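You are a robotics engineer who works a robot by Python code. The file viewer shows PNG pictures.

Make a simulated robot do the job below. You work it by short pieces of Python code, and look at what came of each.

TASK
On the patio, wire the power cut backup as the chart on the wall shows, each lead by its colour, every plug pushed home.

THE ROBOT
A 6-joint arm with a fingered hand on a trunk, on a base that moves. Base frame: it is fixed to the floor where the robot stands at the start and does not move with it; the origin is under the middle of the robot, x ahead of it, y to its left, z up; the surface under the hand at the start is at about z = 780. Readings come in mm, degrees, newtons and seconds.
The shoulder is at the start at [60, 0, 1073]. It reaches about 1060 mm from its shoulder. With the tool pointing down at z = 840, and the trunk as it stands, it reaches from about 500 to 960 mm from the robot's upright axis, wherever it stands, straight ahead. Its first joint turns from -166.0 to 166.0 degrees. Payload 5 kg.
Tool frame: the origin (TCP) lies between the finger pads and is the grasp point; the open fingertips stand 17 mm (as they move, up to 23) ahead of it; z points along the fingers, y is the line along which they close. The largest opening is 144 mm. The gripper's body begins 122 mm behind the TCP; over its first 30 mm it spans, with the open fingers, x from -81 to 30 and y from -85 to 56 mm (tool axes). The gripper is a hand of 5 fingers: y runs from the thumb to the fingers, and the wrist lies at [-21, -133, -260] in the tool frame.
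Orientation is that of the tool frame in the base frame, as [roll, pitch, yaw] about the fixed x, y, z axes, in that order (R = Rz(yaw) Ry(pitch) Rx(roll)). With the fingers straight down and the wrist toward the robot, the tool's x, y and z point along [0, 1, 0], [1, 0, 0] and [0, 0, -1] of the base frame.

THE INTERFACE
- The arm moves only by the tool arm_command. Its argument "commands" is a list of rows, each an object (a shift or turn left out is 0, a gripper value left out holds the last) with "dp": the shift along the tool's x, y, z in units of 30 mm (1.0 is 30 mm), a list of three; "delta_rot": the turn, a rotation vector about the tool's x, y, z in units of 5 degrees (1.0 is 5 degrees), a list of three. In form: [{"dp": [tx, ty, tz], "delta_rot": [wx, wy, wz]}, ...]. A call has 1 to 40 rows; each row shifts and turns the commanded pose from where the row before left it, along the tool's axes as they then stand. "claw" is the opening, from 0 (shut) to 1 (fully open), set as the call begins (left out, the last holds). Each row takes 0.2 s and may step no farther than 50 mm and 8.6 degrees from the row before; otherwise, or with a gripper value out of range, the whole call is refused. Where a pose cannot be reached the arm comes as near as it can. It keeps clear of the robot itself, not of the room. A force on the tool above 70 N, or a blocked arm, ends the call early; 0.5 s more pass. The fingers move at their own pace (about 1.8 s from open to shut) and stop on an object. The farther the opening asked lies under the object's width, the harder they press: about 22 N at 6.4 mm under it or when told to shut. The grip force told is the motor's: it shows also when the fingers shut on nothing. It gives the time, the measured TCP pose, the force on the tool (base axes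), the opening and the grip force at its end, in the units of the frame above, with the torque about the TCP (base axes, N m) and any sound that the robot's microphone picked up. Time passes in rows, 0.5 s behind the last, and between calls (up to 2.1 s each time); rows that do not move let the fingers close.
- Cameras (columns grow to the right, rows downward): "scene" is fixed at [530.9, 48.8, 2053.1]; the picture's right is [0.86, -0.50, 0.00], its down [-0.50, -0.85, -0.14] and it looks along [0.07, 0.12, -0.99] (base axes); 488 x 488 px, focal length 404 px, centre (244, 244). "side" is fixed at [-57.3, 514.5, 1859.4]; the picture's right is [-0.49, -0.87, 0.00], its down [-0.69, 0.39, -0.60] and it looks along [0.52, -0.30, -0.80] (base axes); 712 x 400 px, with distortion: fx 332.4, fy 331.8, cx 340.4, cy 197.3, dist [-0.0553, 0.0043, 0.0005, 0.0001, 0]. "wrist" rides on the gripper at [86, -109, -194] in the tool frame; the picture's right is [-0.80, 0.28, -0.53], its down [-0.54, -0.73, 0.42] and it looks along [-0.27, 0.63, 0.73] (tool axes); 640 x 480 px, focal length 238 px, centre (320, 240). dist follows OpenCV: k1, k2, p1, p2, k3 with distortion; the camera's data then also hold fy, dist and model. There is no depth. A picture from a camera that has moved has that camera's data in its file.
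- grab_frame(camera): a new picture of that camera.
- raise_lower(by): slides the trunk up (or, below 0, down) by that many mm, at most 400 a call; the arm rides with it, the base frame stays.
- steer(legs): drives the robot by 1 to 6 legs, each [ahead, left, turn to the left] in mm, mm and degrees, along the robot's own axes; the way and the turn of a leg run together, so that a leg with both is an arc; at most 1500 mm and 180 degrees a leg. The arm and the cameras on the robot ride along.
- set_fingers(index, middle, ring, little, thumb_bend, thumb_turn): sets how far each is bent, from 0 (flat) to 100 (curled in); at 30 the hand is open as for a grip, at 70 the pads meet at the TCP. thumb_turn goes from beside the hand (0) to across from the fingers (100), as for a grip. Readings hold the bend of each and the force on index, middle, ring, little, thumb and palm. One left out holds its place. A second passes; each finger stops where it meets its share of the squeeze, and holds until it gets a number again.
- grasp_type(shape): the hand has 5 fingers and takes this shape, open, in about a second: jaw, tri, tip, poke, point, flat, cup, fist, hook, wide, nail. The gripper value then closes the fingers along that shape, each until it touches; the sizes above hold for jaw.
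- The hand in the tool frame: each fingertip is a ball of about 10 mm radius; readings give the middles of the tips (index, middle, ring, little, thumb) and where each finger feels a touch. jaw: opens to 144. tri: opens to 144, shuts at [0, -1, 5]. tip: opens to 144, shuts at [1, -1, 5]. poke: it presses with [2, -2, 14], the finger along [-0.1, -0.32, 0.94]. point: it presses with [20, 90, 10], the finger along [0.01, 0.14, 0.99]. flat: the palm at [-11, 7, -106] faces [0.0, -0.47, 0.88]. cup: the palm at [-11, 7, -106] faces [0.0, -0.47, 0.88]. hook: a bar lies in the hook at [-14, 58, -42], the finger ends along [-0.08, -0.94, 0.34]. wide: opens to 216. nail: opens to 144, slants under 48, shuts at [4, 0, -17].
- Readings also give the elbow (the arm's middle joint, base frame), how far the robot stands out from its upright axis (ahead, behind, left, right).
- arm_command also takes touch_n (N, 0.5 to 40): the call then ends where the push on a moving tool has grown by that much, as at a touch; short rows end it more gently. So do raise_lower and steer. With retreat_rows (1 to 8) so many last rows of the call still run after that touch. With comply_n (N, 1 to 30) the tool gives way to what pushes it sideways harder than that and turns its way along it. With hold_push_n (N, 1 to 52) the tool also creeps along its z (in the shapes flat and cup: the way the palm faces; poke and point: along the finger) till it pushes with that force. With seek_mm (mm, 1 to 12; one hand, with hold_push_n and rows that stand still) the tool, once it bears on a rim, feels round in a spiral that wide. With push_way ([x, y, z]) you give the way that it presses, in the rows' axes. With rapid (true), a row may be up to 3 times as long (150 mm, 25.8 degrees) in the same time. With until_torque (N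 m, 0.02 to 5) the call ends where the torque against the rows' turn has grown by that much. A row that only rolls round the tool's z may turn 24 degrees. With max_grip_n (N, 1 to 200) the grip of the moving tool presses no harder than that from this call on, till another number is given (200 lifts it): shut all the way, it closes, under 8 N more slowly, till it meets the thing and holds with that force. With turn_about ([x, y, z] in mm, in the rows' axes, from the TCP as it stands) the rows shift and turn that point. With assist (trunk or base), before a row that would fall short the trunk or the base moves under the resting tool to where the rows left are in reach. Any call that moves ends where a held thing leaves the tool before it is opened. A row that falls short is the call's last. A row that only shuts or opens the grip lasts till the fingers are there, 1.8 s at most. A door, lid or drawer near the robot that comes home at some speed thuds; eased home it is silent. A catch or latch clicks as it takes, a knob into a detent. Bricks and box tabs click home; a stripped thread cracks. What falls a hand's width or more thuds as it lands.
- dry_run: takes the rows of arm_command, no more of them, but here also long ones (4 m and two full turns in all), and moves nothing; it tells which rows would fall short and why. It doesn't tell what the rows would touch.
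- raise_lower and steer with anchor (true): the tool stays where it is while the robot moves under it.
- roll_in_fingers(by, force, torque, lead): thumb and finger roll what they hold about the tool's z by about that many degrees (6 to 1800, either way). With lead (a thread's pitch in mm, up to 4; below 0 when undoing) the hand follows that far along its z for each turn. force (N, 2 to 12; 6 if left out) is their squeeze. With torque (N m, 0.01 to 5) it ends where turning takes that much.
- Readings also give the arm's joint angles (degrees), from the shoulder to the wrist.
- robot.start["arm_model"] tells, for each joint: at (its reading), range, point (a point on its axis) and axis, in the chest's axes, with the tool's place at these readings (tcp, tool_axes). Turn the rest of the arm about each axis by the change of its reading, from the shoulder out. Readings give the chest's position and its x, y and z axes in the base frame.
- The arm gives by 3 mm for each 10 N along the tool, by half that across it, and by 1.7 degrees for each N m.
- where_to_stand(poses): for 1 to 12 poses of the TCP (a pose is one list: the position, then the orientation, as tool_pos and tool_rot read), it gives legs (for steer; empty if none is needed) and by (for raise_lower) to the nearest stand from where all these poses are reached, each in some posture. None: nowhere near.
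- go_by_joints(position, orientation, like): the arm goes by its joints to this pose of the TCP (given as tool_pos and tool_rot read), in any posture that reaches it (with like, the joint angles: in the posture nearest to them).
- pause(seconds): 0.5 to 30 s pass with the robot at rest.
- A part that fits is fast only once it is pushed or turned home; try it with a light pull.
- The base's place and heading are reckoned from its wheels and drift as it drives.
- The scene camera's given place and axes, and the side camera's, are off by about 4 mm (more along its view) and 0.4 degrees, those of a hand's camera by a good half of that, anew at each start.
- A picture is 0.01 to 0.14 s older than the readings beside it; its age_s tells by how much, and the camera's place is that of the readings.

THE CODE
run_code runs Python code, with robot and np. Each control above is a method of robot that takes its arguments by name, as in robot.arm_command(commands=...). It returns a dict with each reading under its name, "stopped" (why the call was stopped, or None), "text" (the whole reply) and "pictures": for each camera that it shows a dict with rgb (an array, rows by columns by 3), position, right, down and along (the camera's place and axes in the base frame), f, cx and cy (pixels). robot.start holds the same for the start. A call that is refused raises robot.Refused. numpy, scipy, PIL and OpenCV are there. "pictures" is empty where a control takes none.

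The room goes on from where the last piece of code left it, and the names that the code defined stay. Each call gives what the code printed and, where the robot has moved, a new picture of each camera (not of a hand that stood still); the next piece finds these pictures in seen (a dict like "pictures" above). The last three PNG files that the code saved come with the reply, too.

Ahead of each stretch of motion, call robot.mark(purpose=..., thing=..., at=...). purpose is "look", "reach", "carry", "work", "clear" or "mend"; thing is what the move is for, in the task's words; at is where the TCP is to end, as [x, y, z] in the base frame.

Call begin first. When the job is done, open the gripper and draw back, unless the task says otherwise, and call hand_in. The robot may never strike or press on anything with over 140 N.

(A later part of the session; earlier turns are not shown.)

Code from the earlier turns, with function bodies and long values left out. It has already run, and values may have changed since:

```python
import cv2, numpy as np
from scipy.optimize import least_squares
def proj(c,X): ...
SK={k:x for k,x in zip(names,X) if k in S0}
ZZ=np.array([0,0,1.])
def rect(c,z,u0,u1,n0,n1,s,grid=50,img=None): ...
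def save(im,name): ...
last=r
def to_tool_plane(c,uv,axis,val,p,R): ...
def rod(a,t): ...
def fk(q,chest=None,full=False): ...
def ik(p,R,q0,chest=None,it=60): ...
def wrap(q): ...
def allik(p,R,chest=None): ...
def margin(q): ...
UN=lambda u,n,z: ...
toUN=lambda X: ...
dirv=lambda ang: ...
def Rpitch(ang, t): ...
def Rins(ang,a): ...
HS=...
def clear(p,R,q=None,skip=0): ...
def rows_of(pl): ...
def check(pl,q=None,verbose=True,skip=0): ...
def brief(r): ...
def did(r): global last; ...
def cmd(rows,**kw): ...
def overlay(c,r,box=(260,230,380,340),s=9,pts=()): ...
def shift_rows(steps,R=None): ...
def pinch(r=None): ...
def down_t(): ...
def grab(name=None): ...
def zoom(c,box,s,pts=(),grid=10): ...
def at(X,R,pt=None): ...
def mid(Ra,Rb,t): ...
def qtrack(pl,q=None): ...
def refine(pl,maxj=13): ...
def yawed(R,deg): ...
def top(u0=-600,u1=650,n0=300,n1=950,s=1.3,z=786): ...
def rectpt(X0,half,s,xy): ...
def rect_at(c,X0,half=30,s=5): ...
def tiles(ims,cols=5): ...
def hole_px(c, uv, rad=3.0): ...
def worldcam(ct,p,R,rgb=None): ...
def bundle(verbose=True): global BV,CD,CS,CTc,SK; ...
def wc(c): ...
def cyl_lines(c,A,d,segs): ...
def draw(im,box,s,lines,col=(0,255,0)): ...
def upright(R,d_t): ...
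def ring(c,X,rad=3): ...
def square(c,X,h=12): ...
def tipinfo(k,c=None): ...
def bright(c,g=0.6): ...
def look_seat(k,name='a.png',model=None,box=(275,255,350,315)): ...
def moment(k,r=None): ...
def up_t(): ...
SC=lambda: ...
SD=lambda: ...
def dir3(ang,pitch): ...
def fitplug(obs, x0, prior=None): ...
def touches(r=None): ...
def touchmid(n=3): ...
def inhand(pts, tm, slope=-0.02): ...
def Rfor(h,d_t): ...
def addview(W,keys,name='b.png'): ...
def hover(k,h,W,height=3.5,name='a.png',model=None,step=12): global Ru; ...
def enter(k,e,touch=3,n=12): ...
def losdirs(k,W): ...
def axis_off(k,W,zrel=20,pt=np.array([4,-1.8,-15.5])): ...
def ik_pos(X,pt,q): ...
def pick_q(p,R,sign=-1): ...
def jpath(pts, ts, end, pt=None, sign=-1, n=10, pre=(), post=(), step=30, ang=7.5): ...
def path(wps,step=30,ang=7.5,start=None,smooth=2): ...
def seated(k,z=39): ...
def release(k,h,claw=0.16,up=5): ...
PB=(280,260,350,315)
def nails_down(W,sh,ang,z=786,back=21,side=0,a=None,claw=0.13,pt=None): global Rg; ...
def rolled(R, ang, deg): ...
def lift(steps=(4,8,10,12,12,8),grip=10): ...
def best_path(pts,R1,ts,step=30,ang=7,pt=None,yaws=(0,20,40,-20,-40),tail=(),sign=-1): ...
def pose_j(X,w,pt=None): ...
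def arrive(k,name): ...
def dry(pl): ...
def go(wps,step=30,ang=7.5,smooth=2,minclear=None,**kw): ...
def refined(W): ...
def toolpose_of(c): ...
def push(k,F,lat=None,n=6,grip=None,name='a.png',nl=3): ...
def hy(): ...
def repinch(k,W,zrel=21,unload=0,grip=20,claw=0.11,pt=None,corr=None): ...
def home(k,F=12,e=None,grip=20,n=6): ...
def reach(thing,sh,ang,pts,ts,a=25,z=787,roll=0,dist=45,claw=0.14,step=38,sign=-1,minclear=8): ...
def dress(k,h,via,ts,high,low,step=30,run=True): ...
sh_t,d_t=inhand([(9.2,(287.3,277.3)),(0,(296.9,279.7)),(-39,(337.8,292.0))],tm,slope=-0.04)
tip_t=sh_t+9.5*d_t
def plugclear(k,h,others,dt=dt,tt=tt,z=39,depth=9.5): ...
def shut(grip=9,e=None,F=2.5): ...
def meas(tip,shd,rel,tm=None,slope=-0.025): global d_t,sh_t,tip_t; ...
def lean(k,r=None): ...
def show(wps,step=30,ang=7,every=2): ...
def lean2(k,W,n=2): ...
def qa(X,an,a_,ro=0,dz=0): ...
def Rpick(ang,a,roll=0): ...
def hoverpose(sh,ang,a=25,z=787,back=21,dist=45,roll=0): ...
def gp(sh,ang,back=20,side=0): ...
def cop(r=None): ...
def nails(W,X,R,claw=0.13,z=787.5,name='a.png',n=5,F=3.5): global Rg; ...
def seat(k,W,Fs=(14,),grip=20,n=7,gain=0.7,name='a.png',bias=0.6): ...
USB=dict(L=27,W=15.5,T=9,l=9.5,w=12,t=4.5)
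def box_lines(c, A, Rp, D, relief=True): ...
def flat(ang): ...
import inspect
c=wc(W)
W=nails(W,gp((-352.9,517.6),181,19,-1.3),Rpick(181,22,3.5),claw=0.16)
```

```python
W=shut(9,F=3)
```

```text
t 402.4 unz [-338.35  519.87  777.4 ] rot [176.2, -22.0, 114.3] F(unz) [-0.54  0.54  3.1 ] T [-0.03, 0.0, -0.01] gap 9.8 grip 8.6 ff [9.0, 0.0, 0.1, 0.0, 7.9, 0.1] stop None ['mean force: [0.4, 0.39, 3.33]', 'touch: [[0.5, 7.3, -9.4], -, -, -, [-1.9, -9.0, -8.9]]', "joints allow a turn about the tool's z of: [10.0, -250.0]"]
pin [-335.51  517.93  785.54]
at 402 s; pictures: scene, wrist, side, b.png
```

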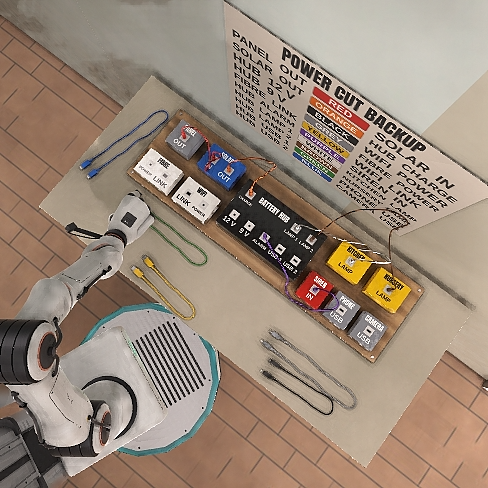

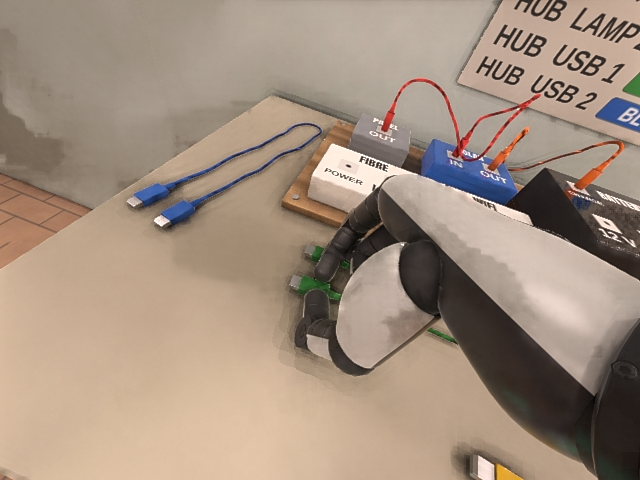

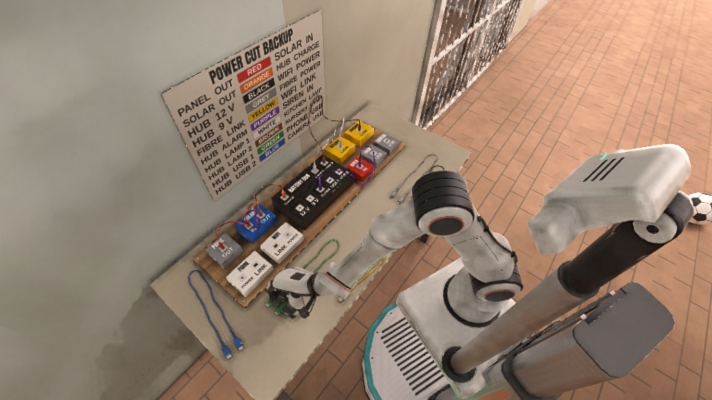

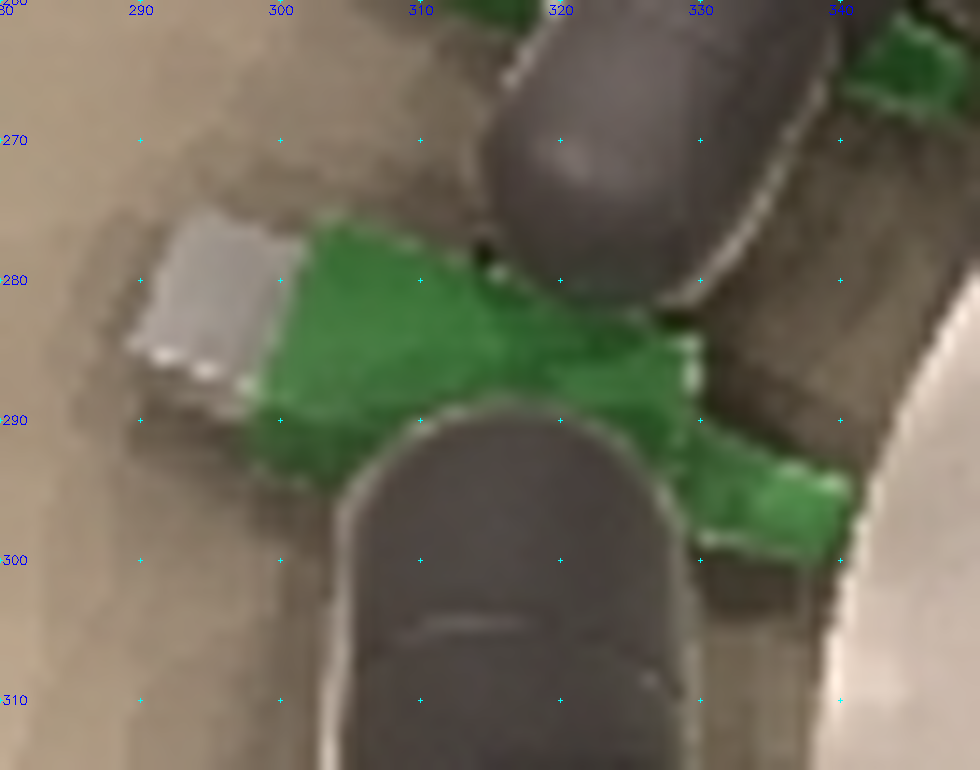

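```python
Wg=W
robot.mark(purpose='carry',thing='green plug to HUB USB 1',at=(SK['USB1']+25*ZZ).round().tolist())
W=lift(grip=11)
print(PB)
```

```text
t 404.0 unz [-337.12  518.09  830.4 ] rot [176.2, -22.0, 114.3] F(unz) [0.33 0.3  0.  ] T [-0.01, 0.03, 0.0] gap 9.5 grip 4.9 ff [3.9, 0.0, 0.0, 0.1, 3.9, 0.1] stop None ['touch: [[-0.9, 7.6, -8.4], -, -, -, [-2.6, -8.6, -7.6]]', "joints allow a turn about the tool's z of: [0.0, 0.0]"]
(280, 260, 350, 315)
at 404 s; pictures: scene, wrist, side, a.png
```

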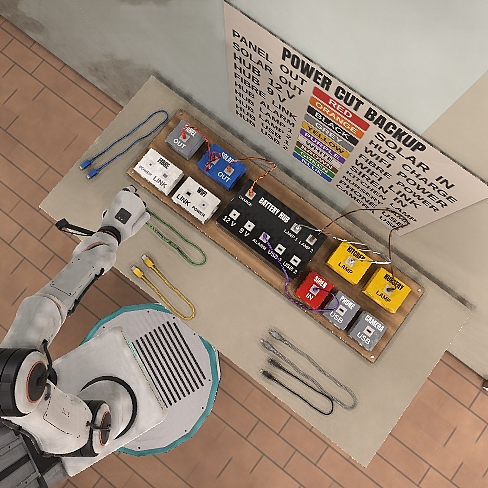

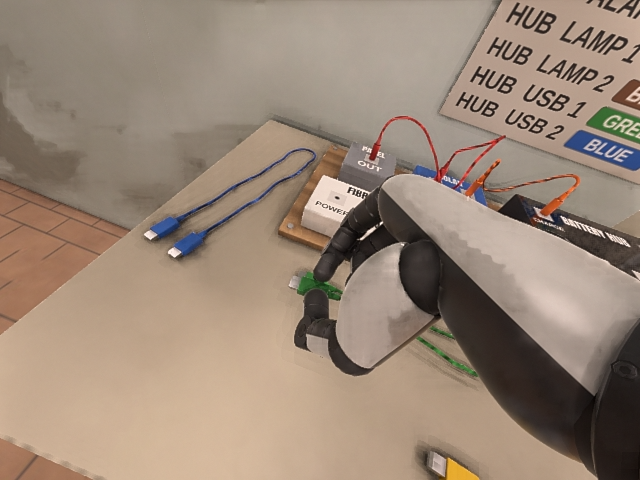

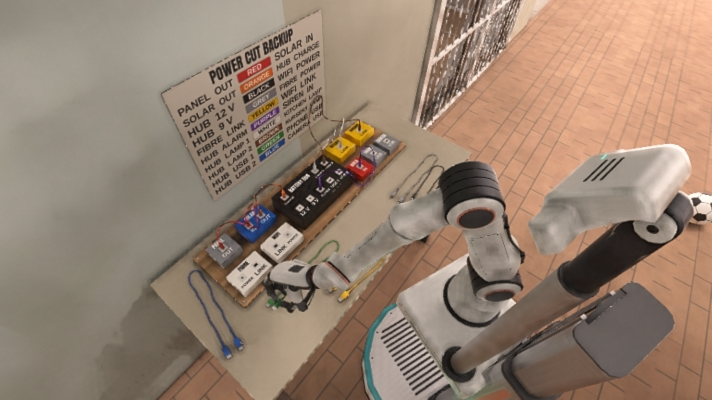

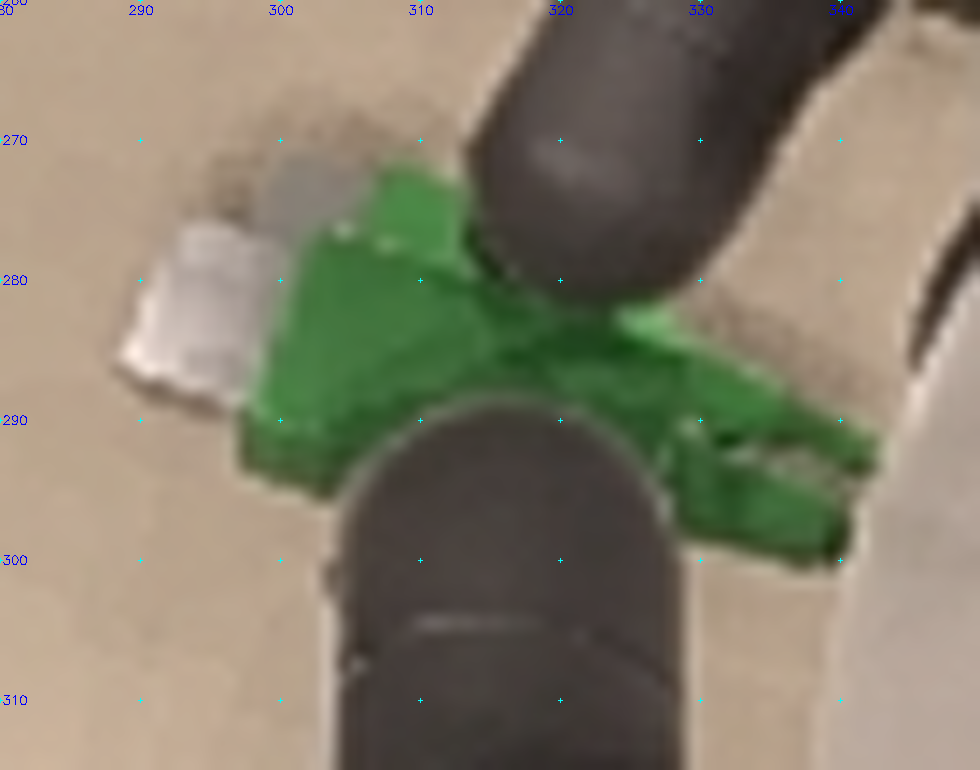

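```python
from scipy.spatial.transform import Rotation as Rot
def boxpt(A,Rp,D,key):
    kind,a,b=key
    s,w,t={'tip':(D['l'],D['w'],D['t']),'root':(0,D['w'],D['t']),'front':(0,D['W'],D['T']),'rear':(-D['L'],D['W'],D['T']),'rel':(-D['L']-12,0,0)}[kind]
    return A+Rp@np.array([s,a*w/2,b*t/2])
def boxfit(pts,D,R0,A0,tm=None,sr=(4,15,2),sb=1.0,sw=0.5):
    # R0: prior of the plug's axes in the tool; sr: sigma (deg) of roll about the axis, pitch about the width, yaw about the thickness
    tm=touchmid(1) if tm is None else tm
    def un(v): return v[:3],R0@Rot.from_rotvec(np.radians(v[3:])).as_matrix()
    def res(v):
        A,Rp=un(v); r=[]
        for key,uv in pts: r+=list((proj(CTc,boxpt(A,Rp,D,key))-uv)/0.4)
        e=Rp.T@(tm-A); r+=[e[1]/sw,e[2]/sb]+list(v[3:]/np.array(sr))
        return np.array(r)
    o=least_squares(res,np.r_[A0,0,0,0]); A,Rp=un(o.x); C=np.linalg.inv(o.jac.T@o.jac)
    print('A',A,'d',Rp[:,0],'pitch',round(np.degrees(np.arctan2(Rp[2,0],Rp[0,0])),1),'w',Rp[:,1],'drot',o.x[3:],'sig',np.sqrt(np.diag(C)),'grip in plug',Rp.T@(tm-A),'\nres',o.fun)
    return A,Rp
def ovl(W,A,Rp,D,name='a.png',box=PB,s=14):
    im=zoom(bright(W,.85),box,s); draw(im,box,s,box_lines(CTc,A,Rp,D)); save(im,name)
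p,R=toolpose_of(Wg)
A0=R.T@(UN(-352.9,517.6,784.5)-p); R0=R.T@flat(181); print(A0,R0)
ovl(Wg,A0,R0,USB,'b.png')
pts=[(('tip',-1,1),(293.5,275.8)),(('tip',1,1),(288.3,285.7)),(('front',-1,1),(302.2,276.3)),(('front',1,1),(297.2,289.7)),(('front',1,-1),(297.2,293.8)),(('rel',0,0),(340,297.3))]
A_t,Rp_t=boxfit(pts,USB,R0,A0); ovl(W,A_t,Rp_t,USB)
```

```text
[16.3  -0.55 -1.45] [[ 0.93  0.03  0.38]
 [ 0.   -1.    0.06]
 [ 0.38 -0.06 -0.92]]
A [15.85 -0.82  2.08] d [0.87 0.01 0.49] pitch 29.6 w [ 0.02 -1.   -0.02] drot [-2.14  7.47 -0.42] sig [0.38 0.48 0.85 2.25 2.02 1.09] grip in plug [-20.28  -0.43   0.08] 
res [-1.    0.07  0.58  0.94  1.86 -0.9   0.44 -0.69  0.26  0.7  -1.93 -0.59 -0.85  0.08 -0.54  0.5  -0.21]
at 404 s; pictures: b.png, a.png
```

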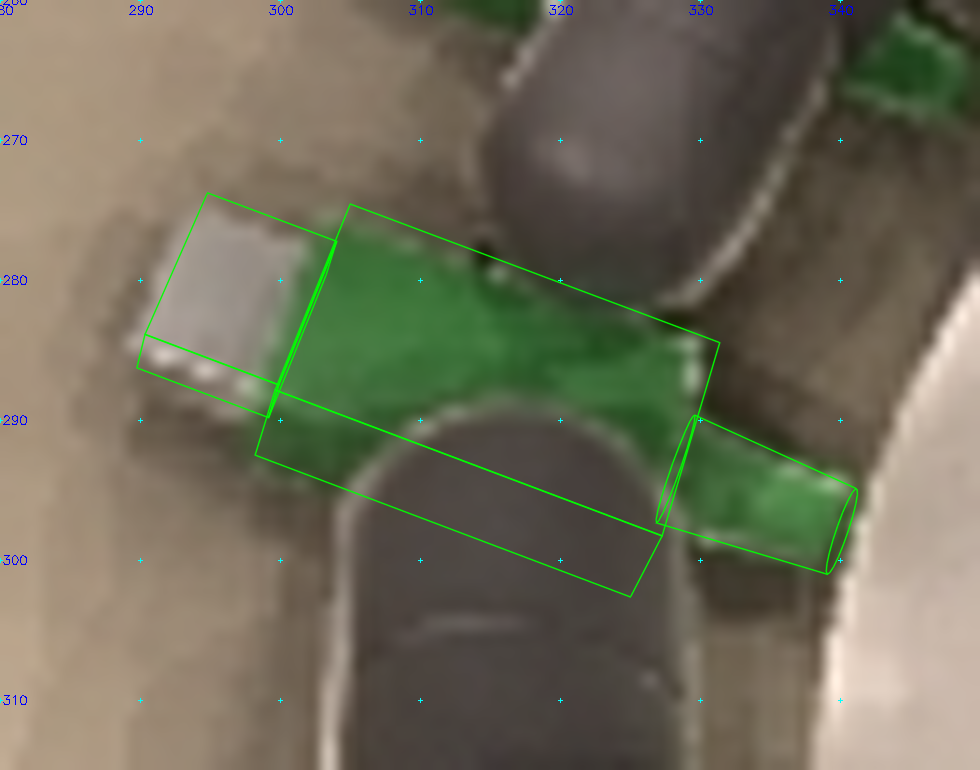

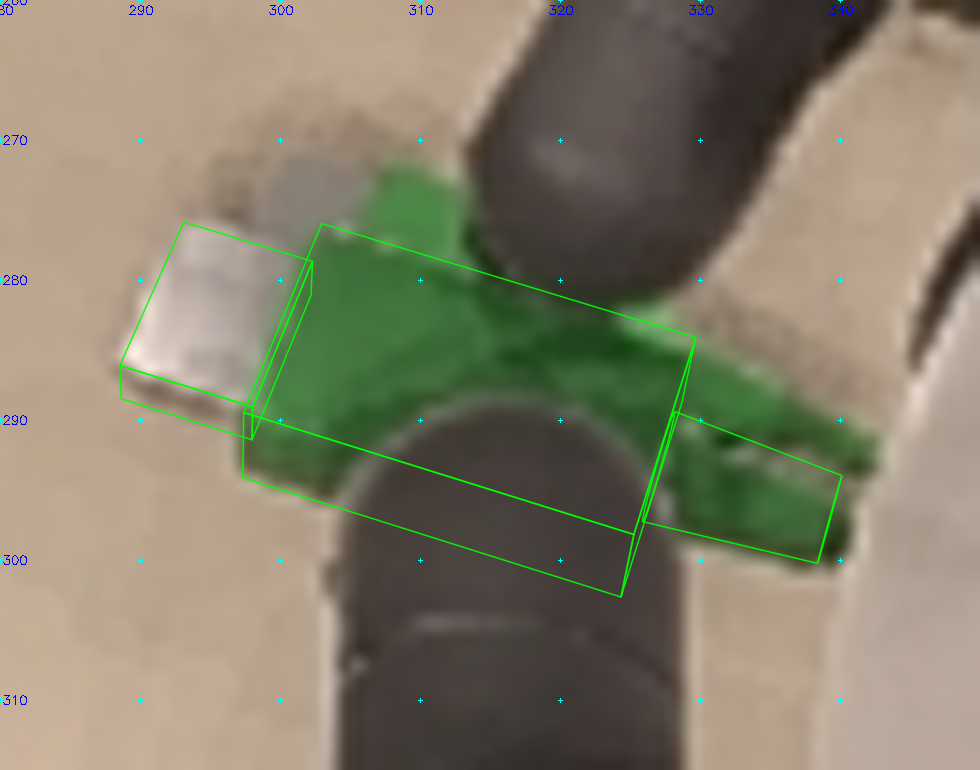

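```python
from scipy.ndimage import gaussian_filter
def faces_of(A,Rp,D,cp):
    out=[]
    def addbox(tag,s0,s1,w,t,zoff=0):
        P=lambda s,a,b: A+Rp@np.array([s,a*w/2,b*t/2+zoff])
        F=[('f',[(s1,1,1),(s1,1,-1),(s1,-1,-1),(s1,-1,1)],Rp[:,0]),('r',[(s0,1,1),(s0,1,-1),(s0,-1,-1),(s0,-1,1)],-Rp[:,0])]
        for sg in (1,-1): F+=[('s%d'%sg,[(s0,sg,1),(s1,sg,1),(s1,sg,-1),(s0,sg,-1)],sg*Rp[:,1]),('t%d'%sg,[(s0,1,sg),(s1,1,sg),(s1,-1,sg),(s0,-1,sg)],sg*Rp[:,2])]
        for nm,f,nv in F:
            Q=np.array([P(*v) for v in f])
            if (cp-Q[0])@nv>0: out.append((tag+nm,Q))
    seeF=(cp-A)@Rp[:,0]>0
    if seeF: addbox('b',-D['L'],0,D['W'],D['T']); addbox('m',0,D['l'],D['w'],D['t'])
    else: addbox('m',0,D['l'],D['w'],D['t']); addbox('b',-D['L'],0,D['W'],D['T'])
    return out
im=zoom(bright(Wg,.85),(283,268,318,298),28); save(im,'b.png')
im=zoom(bright(W,.85),(283,268,318,298),28); save(im,'a.png')
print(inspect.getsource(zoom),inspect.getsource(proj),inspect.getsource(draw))
```

```text
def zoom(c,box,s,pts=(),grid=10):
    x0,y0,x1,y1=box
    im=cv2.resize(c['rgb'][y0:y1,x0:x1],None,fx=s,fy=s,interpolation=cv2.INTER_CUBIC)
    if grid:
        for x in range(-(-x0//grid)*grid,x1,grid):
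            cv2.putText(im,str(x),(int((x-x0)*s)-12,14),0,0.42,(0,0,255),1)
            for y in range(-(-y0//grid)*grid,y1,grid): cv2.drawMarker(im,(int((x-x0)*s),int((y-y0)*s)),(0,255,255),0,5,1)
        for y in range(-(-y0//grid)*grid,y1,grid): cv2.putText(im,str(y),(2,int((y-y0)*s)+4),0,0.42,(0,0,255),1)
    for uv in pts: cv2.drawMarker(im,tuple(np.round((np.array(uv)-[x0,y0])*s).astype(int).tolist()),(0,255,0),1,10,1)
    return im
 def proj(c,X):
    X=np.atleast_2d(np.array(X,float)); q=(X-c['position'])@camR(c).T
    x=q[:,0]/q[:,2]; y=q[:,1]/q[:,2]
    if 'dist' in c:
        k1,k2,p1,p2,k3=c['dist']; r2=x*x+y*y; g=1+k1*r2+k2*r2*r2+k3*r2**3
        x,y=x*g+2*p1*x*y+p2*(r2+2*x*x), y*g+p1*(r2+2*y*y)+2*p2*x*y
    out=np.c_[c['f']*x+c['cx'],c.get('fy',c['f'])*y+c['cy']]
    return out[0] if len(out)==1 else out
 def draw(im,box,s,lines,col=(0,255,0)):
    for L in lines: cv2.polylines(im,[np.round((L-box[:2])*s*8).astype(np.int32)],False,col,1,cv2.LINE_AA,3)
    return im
at 404 s; pictures: b.png, a.png
```

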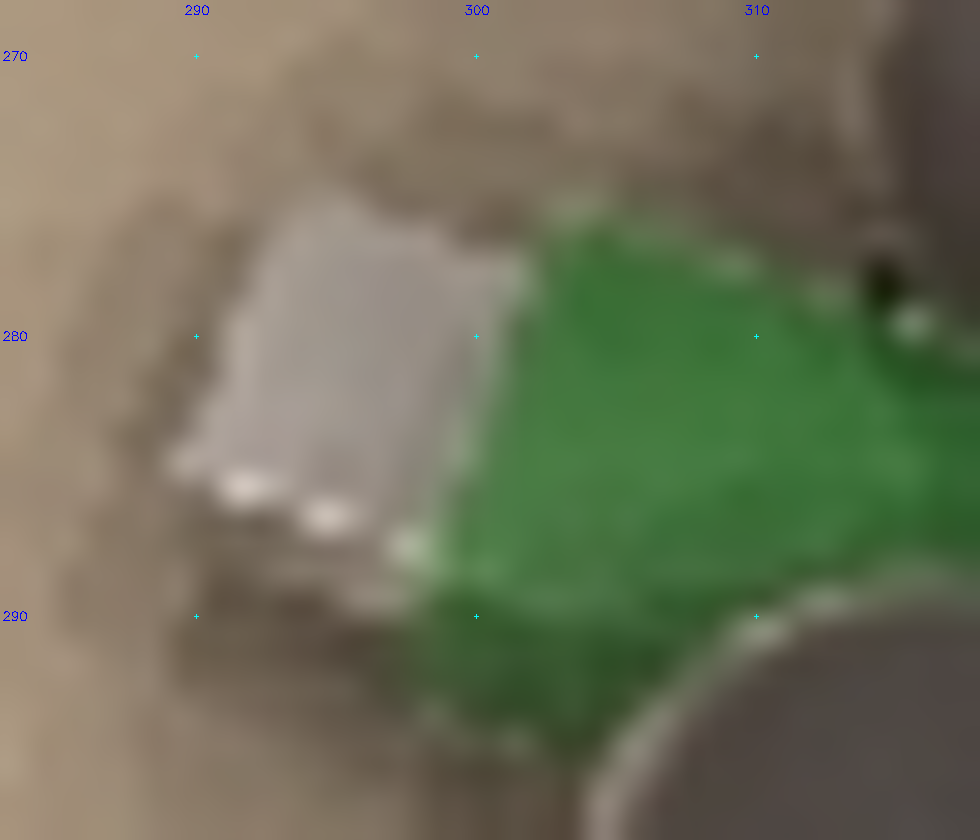

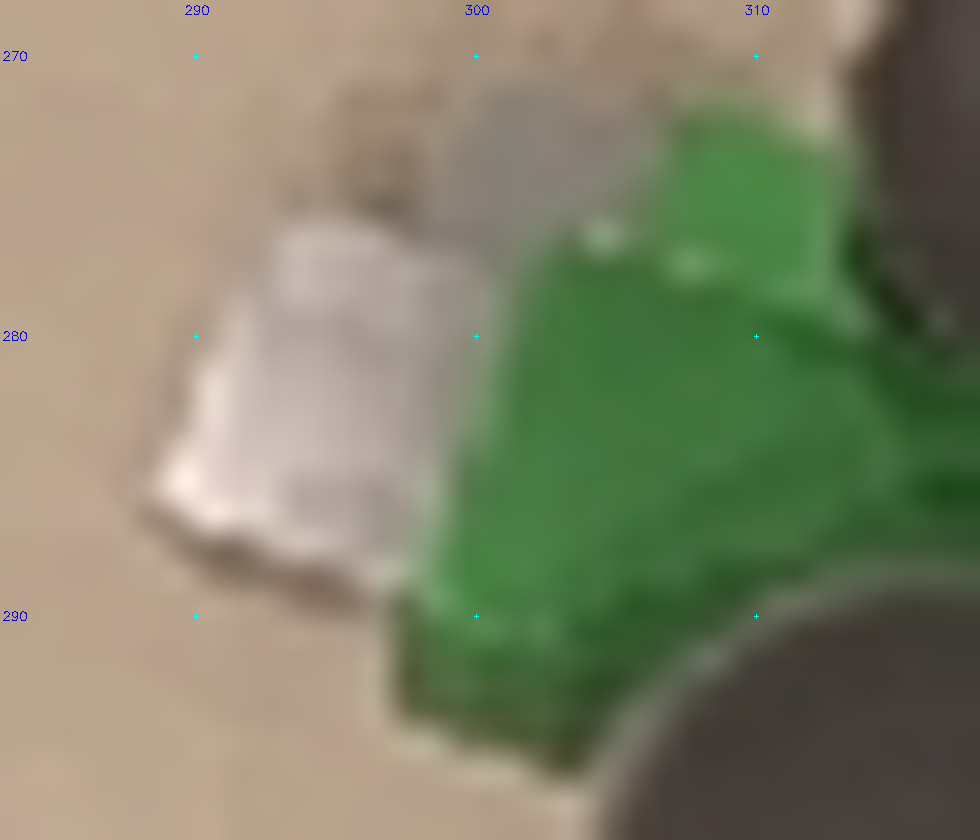

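```python
ptsg=[(('tip',-1,1),(293.9,274.6)),(('tip',1,1),(289.0,284.6)),(('front',-1,1),(302.7,275.0)),(('front',1,1),(297.9,288.6)),(('front',1,-1),(297.7,293.3)),(('rear',-1,1),(330.1,284.0)),(('rel',0,0),(339.6,297.3))]
cg=wc(Wg)
def resd(v):
    D=dict(L=v[3],W=v[4],T=v[5],l=v[6],w=v[7],t=v[8]); A=UN(v[0],v[1],780+D['T']/2); Rp=flat(v[2])@Rot.from_rotvec([np.radians(v[9]),0,0]).as_matrix()
    r=[]
    for k,uv in ptsg: r+=list((proj(cg,boxpt(A,Rp,D,k))-uv)/0.3)
    r+=[(v[5]-9)/1.5,(v[8]-4.5)/0.7,v[9]/2]
    return np.array(r)
o=least_squares(resd,[-353,517.6,181,27,15.5,9,9.5,12,4.5,0]); print(o.x,o.fun,np.sqrt(np.diag(np.linalg.inv(o.jac.T@o.jac))))
v=o.x; D1=dict(L=v[3],W=v[4],T=v[5],l=v[6],w=v[7],t=v[8])
p,R=toolpose_of(Wg); Ag=R.T@(UN(v[0],v[1],780+v[5]/2)-p); Rg_=R.T@flat(v[2]); print(Ag,Rg_, Rg_.T@(np.array([-0.7,-0.85,-9.15])-Ag))
_=boxfit(ptsg,D1,Rg_,Ag,tm=np.array([-0.7,-0.85,-9.15]))
pts=[(('tip',-1,1),(293.3,275.5)),(('tip',1,1),(288.4,285.7)),(('front',-1,1),(302.3,275.7)),(('front',1,1),(297.4,289.3)),(('front',1,-1),(297.2,293.7)),(('rel',0,0),(340,297.8))]
A_t,Rp_t=boxfit(pts,D1,Rg_,Ag); ovl(W,A_t,Rp_t,D1)
```

```text
[-354.07  516.66  183.3    27.48   15.69    8.41    8.98   12.02    4.82    0.29] [-1.57 -0.23  1.3   0.86  1.45 -0.02  1.24  0.21 -2.48 -0.87  0.55  0.43 -0.56 -0.38 -0.39  0.45  0.14] [0.17 0.31 0.42 0.28 0.5  0.71 0.26 0.53 0.6  1.86]
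[17.32 -1.48 -0.78] [[ 0.93 -0.01  0.38]
 [-0.04 -1.    0.06]
 [ 0.37 -0.07 -0.92]] [-19.85   0.15   1.01]
A [17.12 -1.27 -0.38] d [ 0.91 -0.02  0.42] pitch 24.8 w [ 0.01 -1.   -0.07] drot [ 0.27  2.71 -1.34] sig [0.39 0.49 0.87 2.2  1.94 1.11] grip in plug [-19.86  -0.07   0.5 ] 
res [-0.93  0.15  0.56  0.64  1.14  0.11  0.05 -0.09 -1.71 -0.59  0.71  0.06  0.25 -0.48 -0.15  0.5   0.07  0.18 -0.67]
A [16.56 -1.25  1.14] d [ 0.9  -0.01  0.44] pitch 26.4 w [ 0.01 -1.   -0.05] drot [-0.76  4.34 -1.5 ] sig [0.4  0.5  0.89 2.26 2.06 1.13] grip in plug [-20.48  -0.45   0.07] 
res [-0.15 -0.    1.24  0.17  1.18  0.15  0.17  0.2  -0.83  0.18 -1.43 -1.2  -0.91  0.07 -0.19  0.29 -0.75]
at 404 s; pictures: a.png
```

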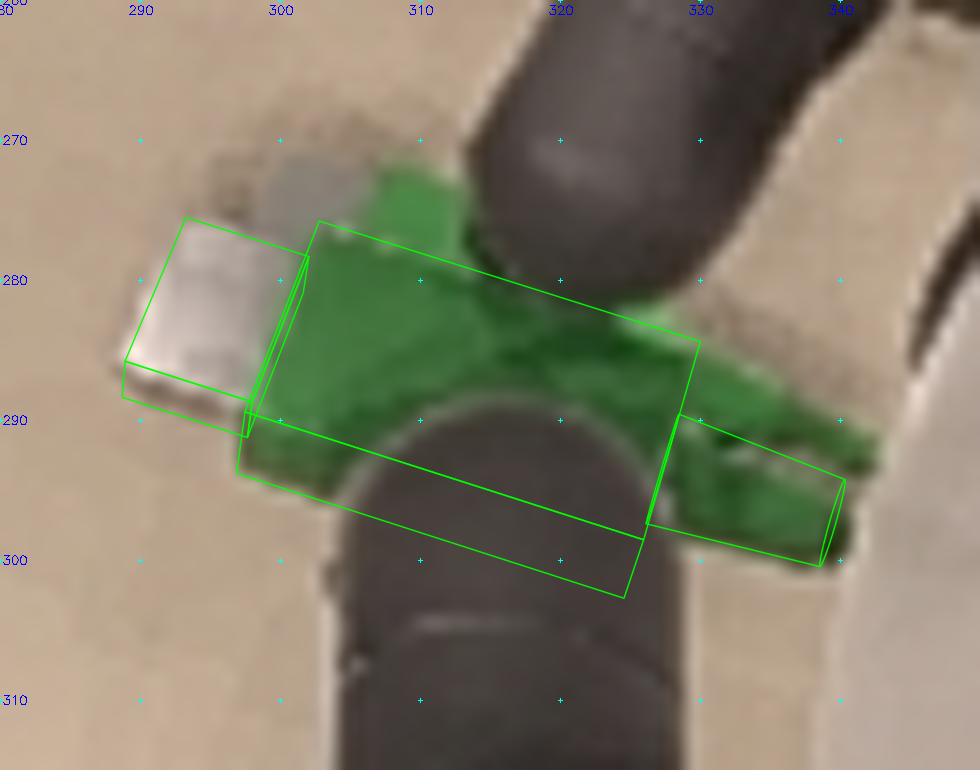

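```python
USB=dict(L=27.6,W=15.7,T=8.4,l=9.3,w=12,t=4.3)
def setbox(A,Rp,D):
    global A_t,Rp_t,sh_t,d_t,tip_t,DD
    A_t,Rp_t,DD=A,Rp,D; sh_t=A; d_t=Rp[:,0]; tip_t=A+D['l']*d_t
def Rbox(h=90): return np.c_[-ZZ,dirv(h-90),-dirv(h)]@Rp_t.T
setbox(*boxfit(pts,USB,Rg_,Ag,sr=(3,4,2)),USB)
k='USB1'; Ri=Rbox(90); end=at(SK[k]+42*ZZ,Ri,tip_t); print(pick_q(*end), plugclear(k,90,['ALARM','LAMP1','LAMP2'],d_t,tip_t))
wps=jpath([UN(-300,560,910),UN(-170,620,990),UN(0,660,1010)],[.15,.45,.75],at(UN(125,690,975),Ri),post=[end]); show(wps,33,7)
```

```text
A [16.53 -1.23  1.05] d [ 0.9  -0.02  0.43] pitch 25.7 w [ 0.01 -1.   -0.05] drot [-0.61  3.69 -1.34] sig [0.37 0.47 0.85 2.01 1.82 1.03] grip in plug [-20.41  -0.38   0.23] 
res [-0.77 -0.02  0.71  0.09  1.44  0.1   0.56  0.15 -0.7   0.1  -1.09 -0.88 -0.76  0.23 -0.2   0.92 -0.67]
[  9.01  32.28   0.   109.42 -68.61 -76.31 -10.44] ([('ALARM', 2, 9), ('LAMP1', 76, 1), ('LAMP2', 79, 5)], ([8.0, 37.0, 111.0, -63.0, -74.0, -19.0], 36), (-0.1, 9))
[-334.  516.  839.] plug [-1.   -0.03 -0.07] fingers 173 -68 [-59.  20. 130.  32. -20.  18.] (49.4, 11)
[-323.  531.  863.] plug [-0.99 -0.09 -0.11] fingers 161 -68 [-57.  17. 131.  27. -23.  17.] (55.8, 11)
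[-301.  556.  904.] plug [-0.96 -0.18 -0.21] fingers 140 -67 [-53.  13. 133.  18. -28.  15.] (94.4, 0)
[-258.  579.  936.] plug [-0.91 -0.23 -0.36] fingers 120 -63 [-47.   9. 136.   7. -34.  12.] (113.7, 1)
[-210.  602.  966.] plug [-0.82 -0.23 -0.52] fingers 106 -57 [-40.   6. 138.  -4. -40.  10.] (129.2, 5)
[-161.  621.  989.] plug [-0.73 -0.2  -0.66] fingers 98 -50 [-32.   5. 138. -15. -46.   7.] (136.8, 5)
[-99. 637. 998.] plug [-0.6  -0.16 -0.78] fingers 92 -43 [-22.   5. 138. -27. -52.   4.] (125.7, 5)
[ -39.  651. 1005.] plug [-0.47 -0.11 -0.88] fingers 88 -38 [-13.   7. 135. -38. -58.   2.] (129.5, 5)
[  24.  666. 1003.] plug [-0.3  -0.07 -0.95] fingers 88 -32 [ -3.  12. 129. -50. -65.  -1.] (105.2, 5)
[ 85. 680. 986.] plug [-0.12 -0.04 -0.99] fingers 90 -28 [  5.  20. 120. -62. -72.  -4.] (84.8, 1)
[127. 694. 959.] plug [-0.01 -0.   -1.  ] fingers 93 -26 [  9.  27. 112. -69. -76.  -7.] (61.0, 0)
[135. 702. 927.] plug [ 0.  0. -1.] fingers 93 -26 [  9.  32. 109. -69. -76. -10.] (33.5, 2)
rows 22 ik True margin 9 jump 6 |j6|min 20 clear (33.5, 2) end [  9.  32. 109. -69. -76. -10.]
at 404 s; pictures: none, as the robot has not moved
```

```python
print(HS)
p,R=at(SK[k]-9.3*ZZ,Ri,tip_t); C=p+HS[:,:3]@R.T
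print(np.c_[toUN(C-SK['ALARM']),HS[:,3]].round())
print(toUN(SK['ALARM']),toUN(SK['USB1']))
```

```text
[[   4.   14.  -17.   10.]
 [   3.  -15.  -18.   11.]
 [   8.   40.  -35.   12.]
 [  14.   45.  -70.   14.]
 [  15.   30. -100.   20.]
 [   0.  -50.  -27.   13.]
 [   5.  -50.  -80.   24.]
 [   5.  -35. -120.   28.]
 [ -14.   15.  -28.   11.]
 [ -14.   50.  -32.   11.]
 [ -38.   12.  -36.   11.]
 [ -38.   48.  -34.   11.]
 [ -62.   45.  -56.   10.]
 [ -62.    5.  -56.   10.]
 [ -62.   30.  -95.   20.]
 [ -55.  -10. -130.   27.]
 [ -21.  -55. -160.   42.]
 [ -21.  -91. -204.   45.]
 [ -21. -133. -260.   60.]
 [  88. -112. -200.   24.]
 [  50. -100. -200.   15.]]
[[  44.  -12.   19.   10.]
 [  73.  -11.   20.   11.]
 [  19.  -31.   24.   12.]
 [  16.  -65.   34.   14.]
 [  32.  -92.   46.   20.]
 [ 108.  -16.   26.   13.]
 [ 111.  -66.   45.   24.]
 [  98. -102.   62.   28.]
 [  43.  -14.   40.   11.]
 [   9.  -19.   43.   11.]
 [  47.  -10.   65.   11.]
 [  10.  -10.   65.   11.]
 [  14.  -20.   96.   10.]
 [  54.  -18.   96.   10.]
 [  31.  -54.  113.   20.]
 [  73.  -86.  121.   27.]
 [ 120. -126.  103.   42.]
 [ 158. -164.  121.   45.]
 [ 203. -212.  145.   60.]
 [ 180. -206.   21.   24.]
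 [ 167. -191.   56.   15.]]
[ 76.38 704.36 856.99] [134.58 704.27 856.99]
at 404 s; pictures: none, as the robot has not moved
```

```python
wps=jpath([UN(-300,560,910),UN(-170,620,990),UN(0,665,1015)],[.15,.45,.75],at(UN(128,702,985),Ri),post=[end])
r=go(wps,step=33,ang=7,minclear=8); W=arrive(k,k)
```

```text
rows 22 ik True margin 9 jump 6 |j6|min 20 clear (33.5, 2) end [  9.  32. 109. -69. -76. -10.]
t 409.7 unz [130.94 710.89 925.  ] rot [178.3, 64.3, -157.1] F(unz) [ 0.59 -0.13  0.1 ] T [0.02, -0.03, 0.02] gap 8.0 grip 4.9 ff [5.2, 0.1, 0.0, 0.1, 5.1, 0.0] stop None ['touch: [[-1.4, 7.1, -6.9], -, -, -, [-2.0, -8.9, -6.9]]', "joints allow a turn about the tool's z of: [230.0, -90.0]"]
at 410 s; pictures: scene, wrist, side, b.png, a.png, c.png
```

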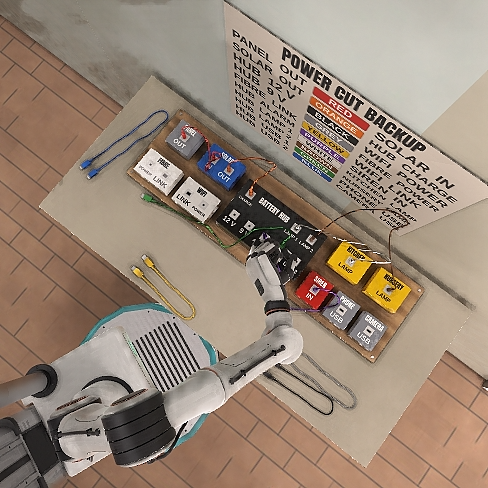

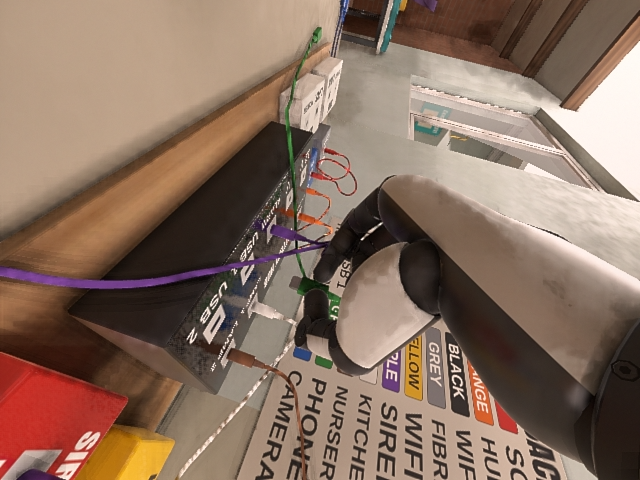

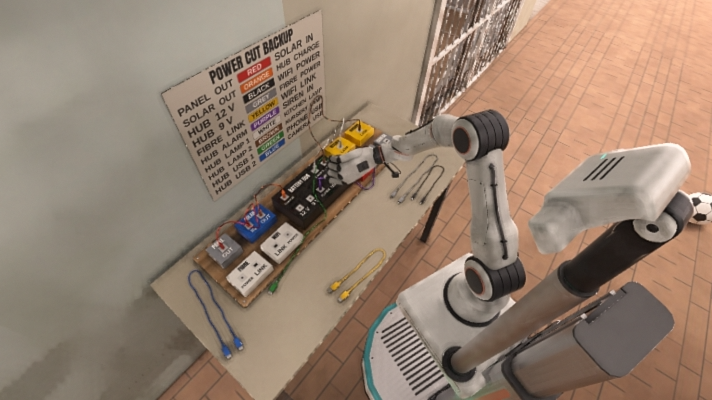

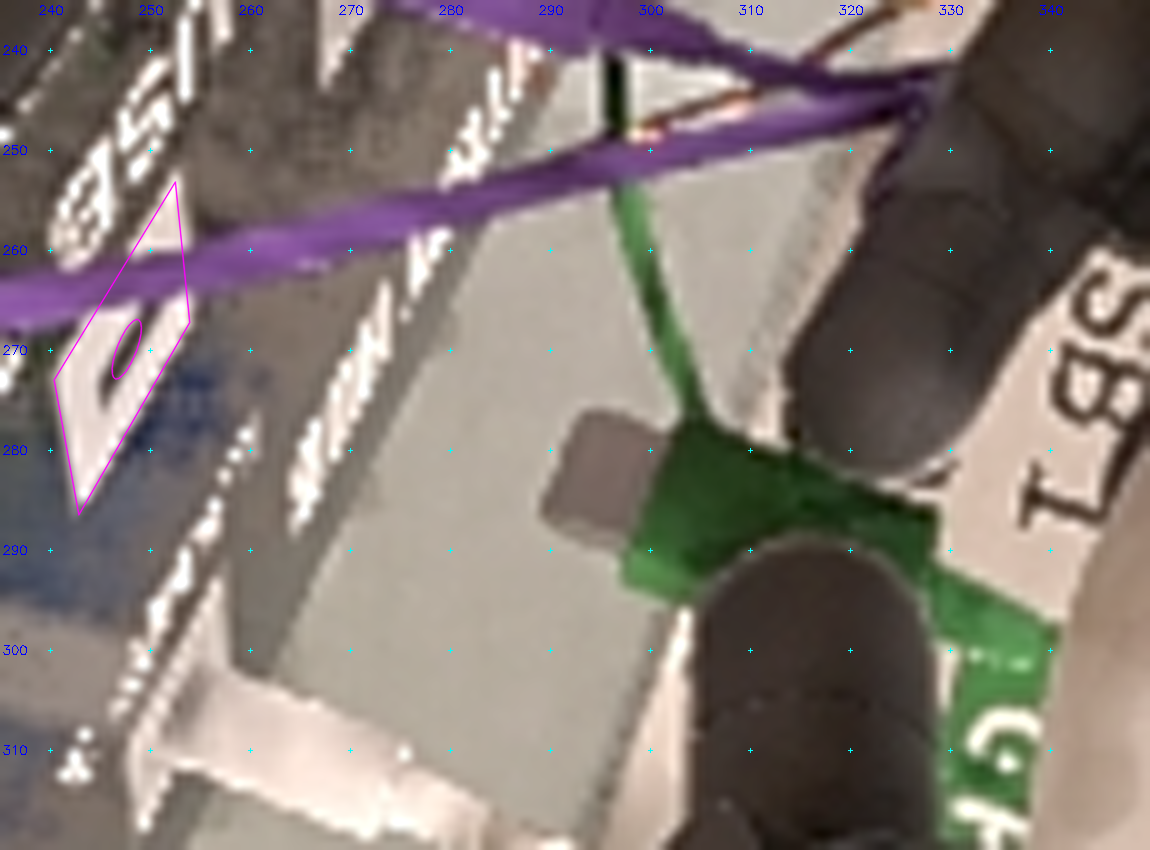

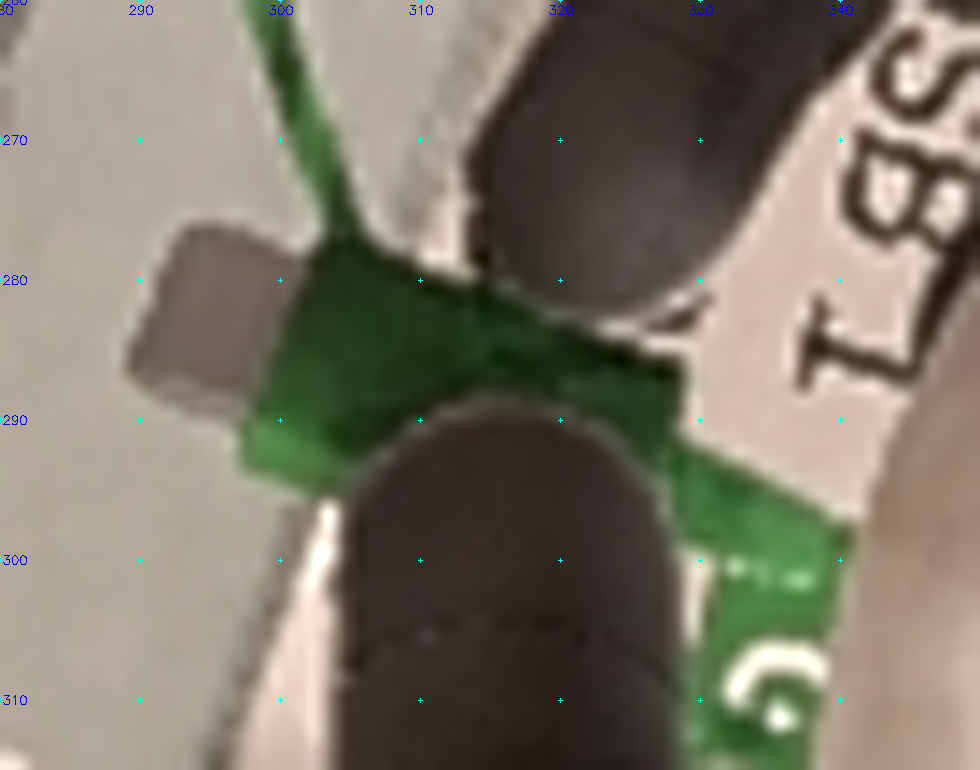

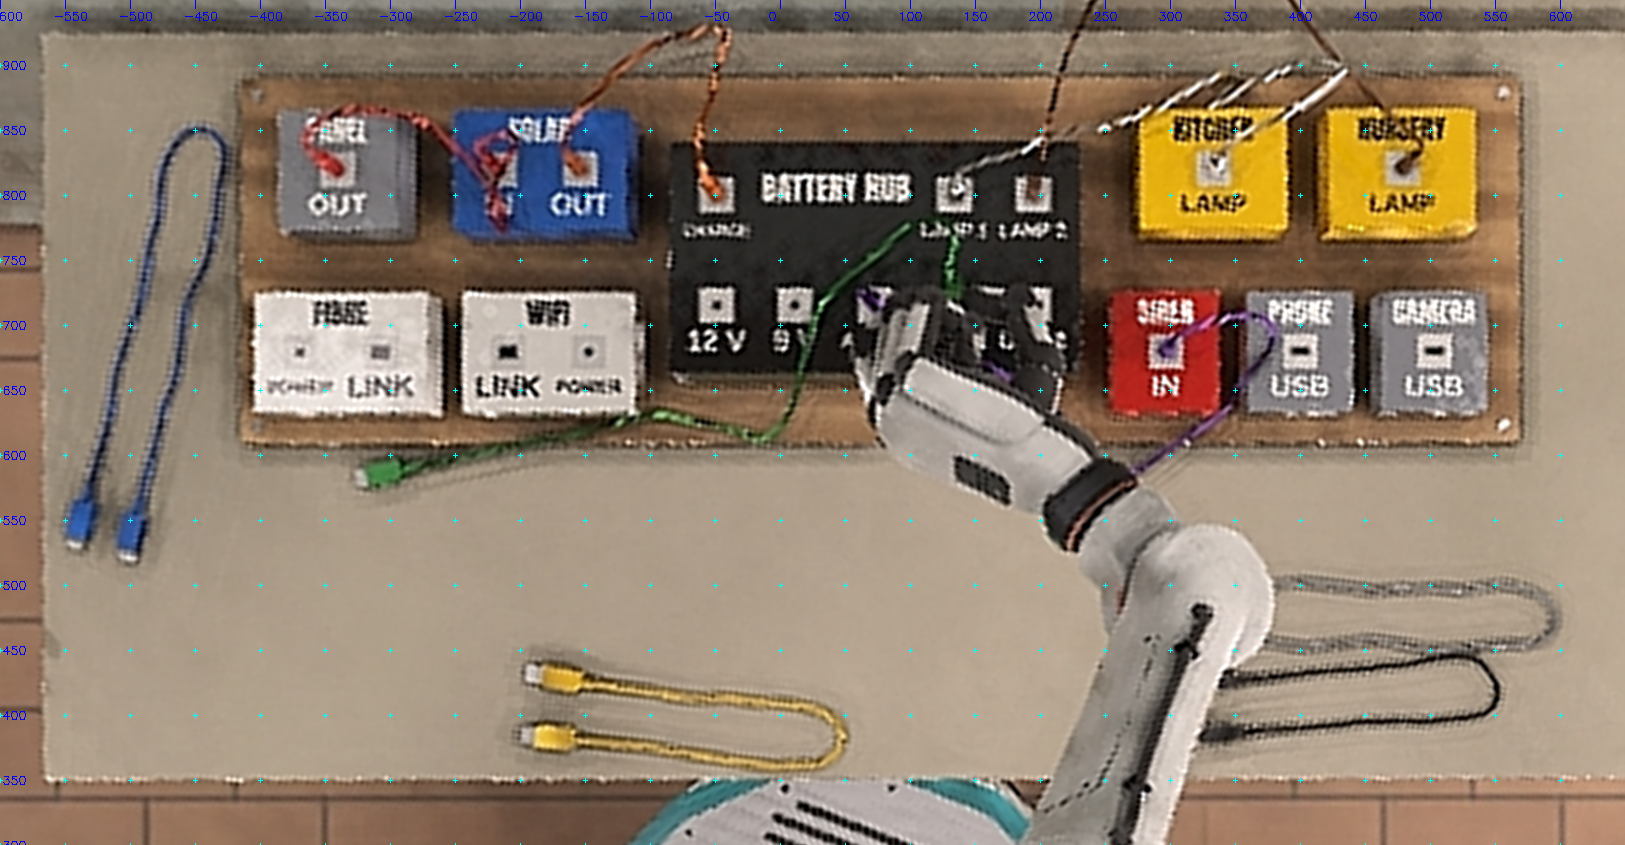

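```python
pts=[(('tip',-1,1),(293.4,275.3)),(('tip',1,-1),(288.6,287.6)),(('front',-1,1),(302.5,276.0)),(('front',1,1),(297.4,289.4)),(('front',1,-1),(297.0,293.6)),(('rear',-1,1),(329.2,286.3)),(('rel',0,0),(339.5,300.3))]
setbox(*boxfit(pts,USB,Rp_t,A_t,sr=(3,12,1.5)),USB); ovl(W,A_t,Rp_t,USB)
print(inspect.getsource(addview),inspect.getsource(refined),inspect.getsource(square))
def slot(c,X,w=13,t=5.5,h=90): return proj(c,[X+a*w/2*dirv(h-90)+b*t/2*dirv(h) for a,b in((1,1),(1,-1),(-1,-1),(-1,1),(1,1))])
c=wc(W); box=(195,245,275,345); im=zoom(bright(W,1),box,11); draw(im,box,11,[slot(c,SK[k]),square(c,SK[k]),slot(c,SK['USB2']),square(c,SK['USB2'])],(255,0,255)); save(im,'b.png')
```

```text
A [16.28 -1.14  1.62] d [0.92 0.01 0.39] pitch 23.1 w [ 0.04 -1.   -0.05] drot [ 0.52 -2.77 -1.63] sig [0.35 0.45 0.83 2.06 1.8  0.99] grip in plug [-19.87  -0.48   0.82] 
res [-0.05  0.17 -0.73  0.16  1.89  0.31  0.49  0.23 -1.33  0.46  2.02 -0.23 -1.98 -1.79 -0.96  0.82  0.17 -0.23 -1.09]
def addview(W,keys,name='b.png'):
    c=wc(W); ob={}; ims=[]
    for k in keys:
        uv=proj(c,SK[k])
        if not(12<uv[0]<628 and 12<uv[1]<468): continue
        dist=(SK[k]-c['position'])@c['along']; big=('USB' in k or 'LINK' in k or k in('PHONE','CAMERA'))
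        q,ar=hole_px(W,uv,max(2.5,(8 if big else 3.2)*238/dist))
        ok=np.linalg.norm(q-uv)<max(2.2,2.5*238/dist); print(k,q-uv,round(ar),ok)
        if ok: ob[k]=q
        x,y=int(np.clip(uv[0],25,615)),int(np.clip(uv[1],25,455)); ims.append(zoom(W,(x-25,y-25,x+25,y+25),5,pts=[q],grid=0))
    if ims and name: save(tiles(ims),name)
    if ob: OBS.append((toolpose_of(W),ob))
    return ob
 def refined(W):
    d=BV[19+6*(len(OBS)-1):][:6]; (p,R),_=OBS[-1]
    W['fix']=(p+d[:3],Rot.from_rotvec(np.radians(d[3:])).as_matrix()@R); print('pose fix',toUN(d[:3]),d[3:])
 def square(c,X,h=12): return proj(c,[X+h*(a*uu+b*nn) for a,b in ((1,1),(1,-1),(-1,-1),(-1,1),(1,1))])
at 410 s; pictures: a.png, b.png
```

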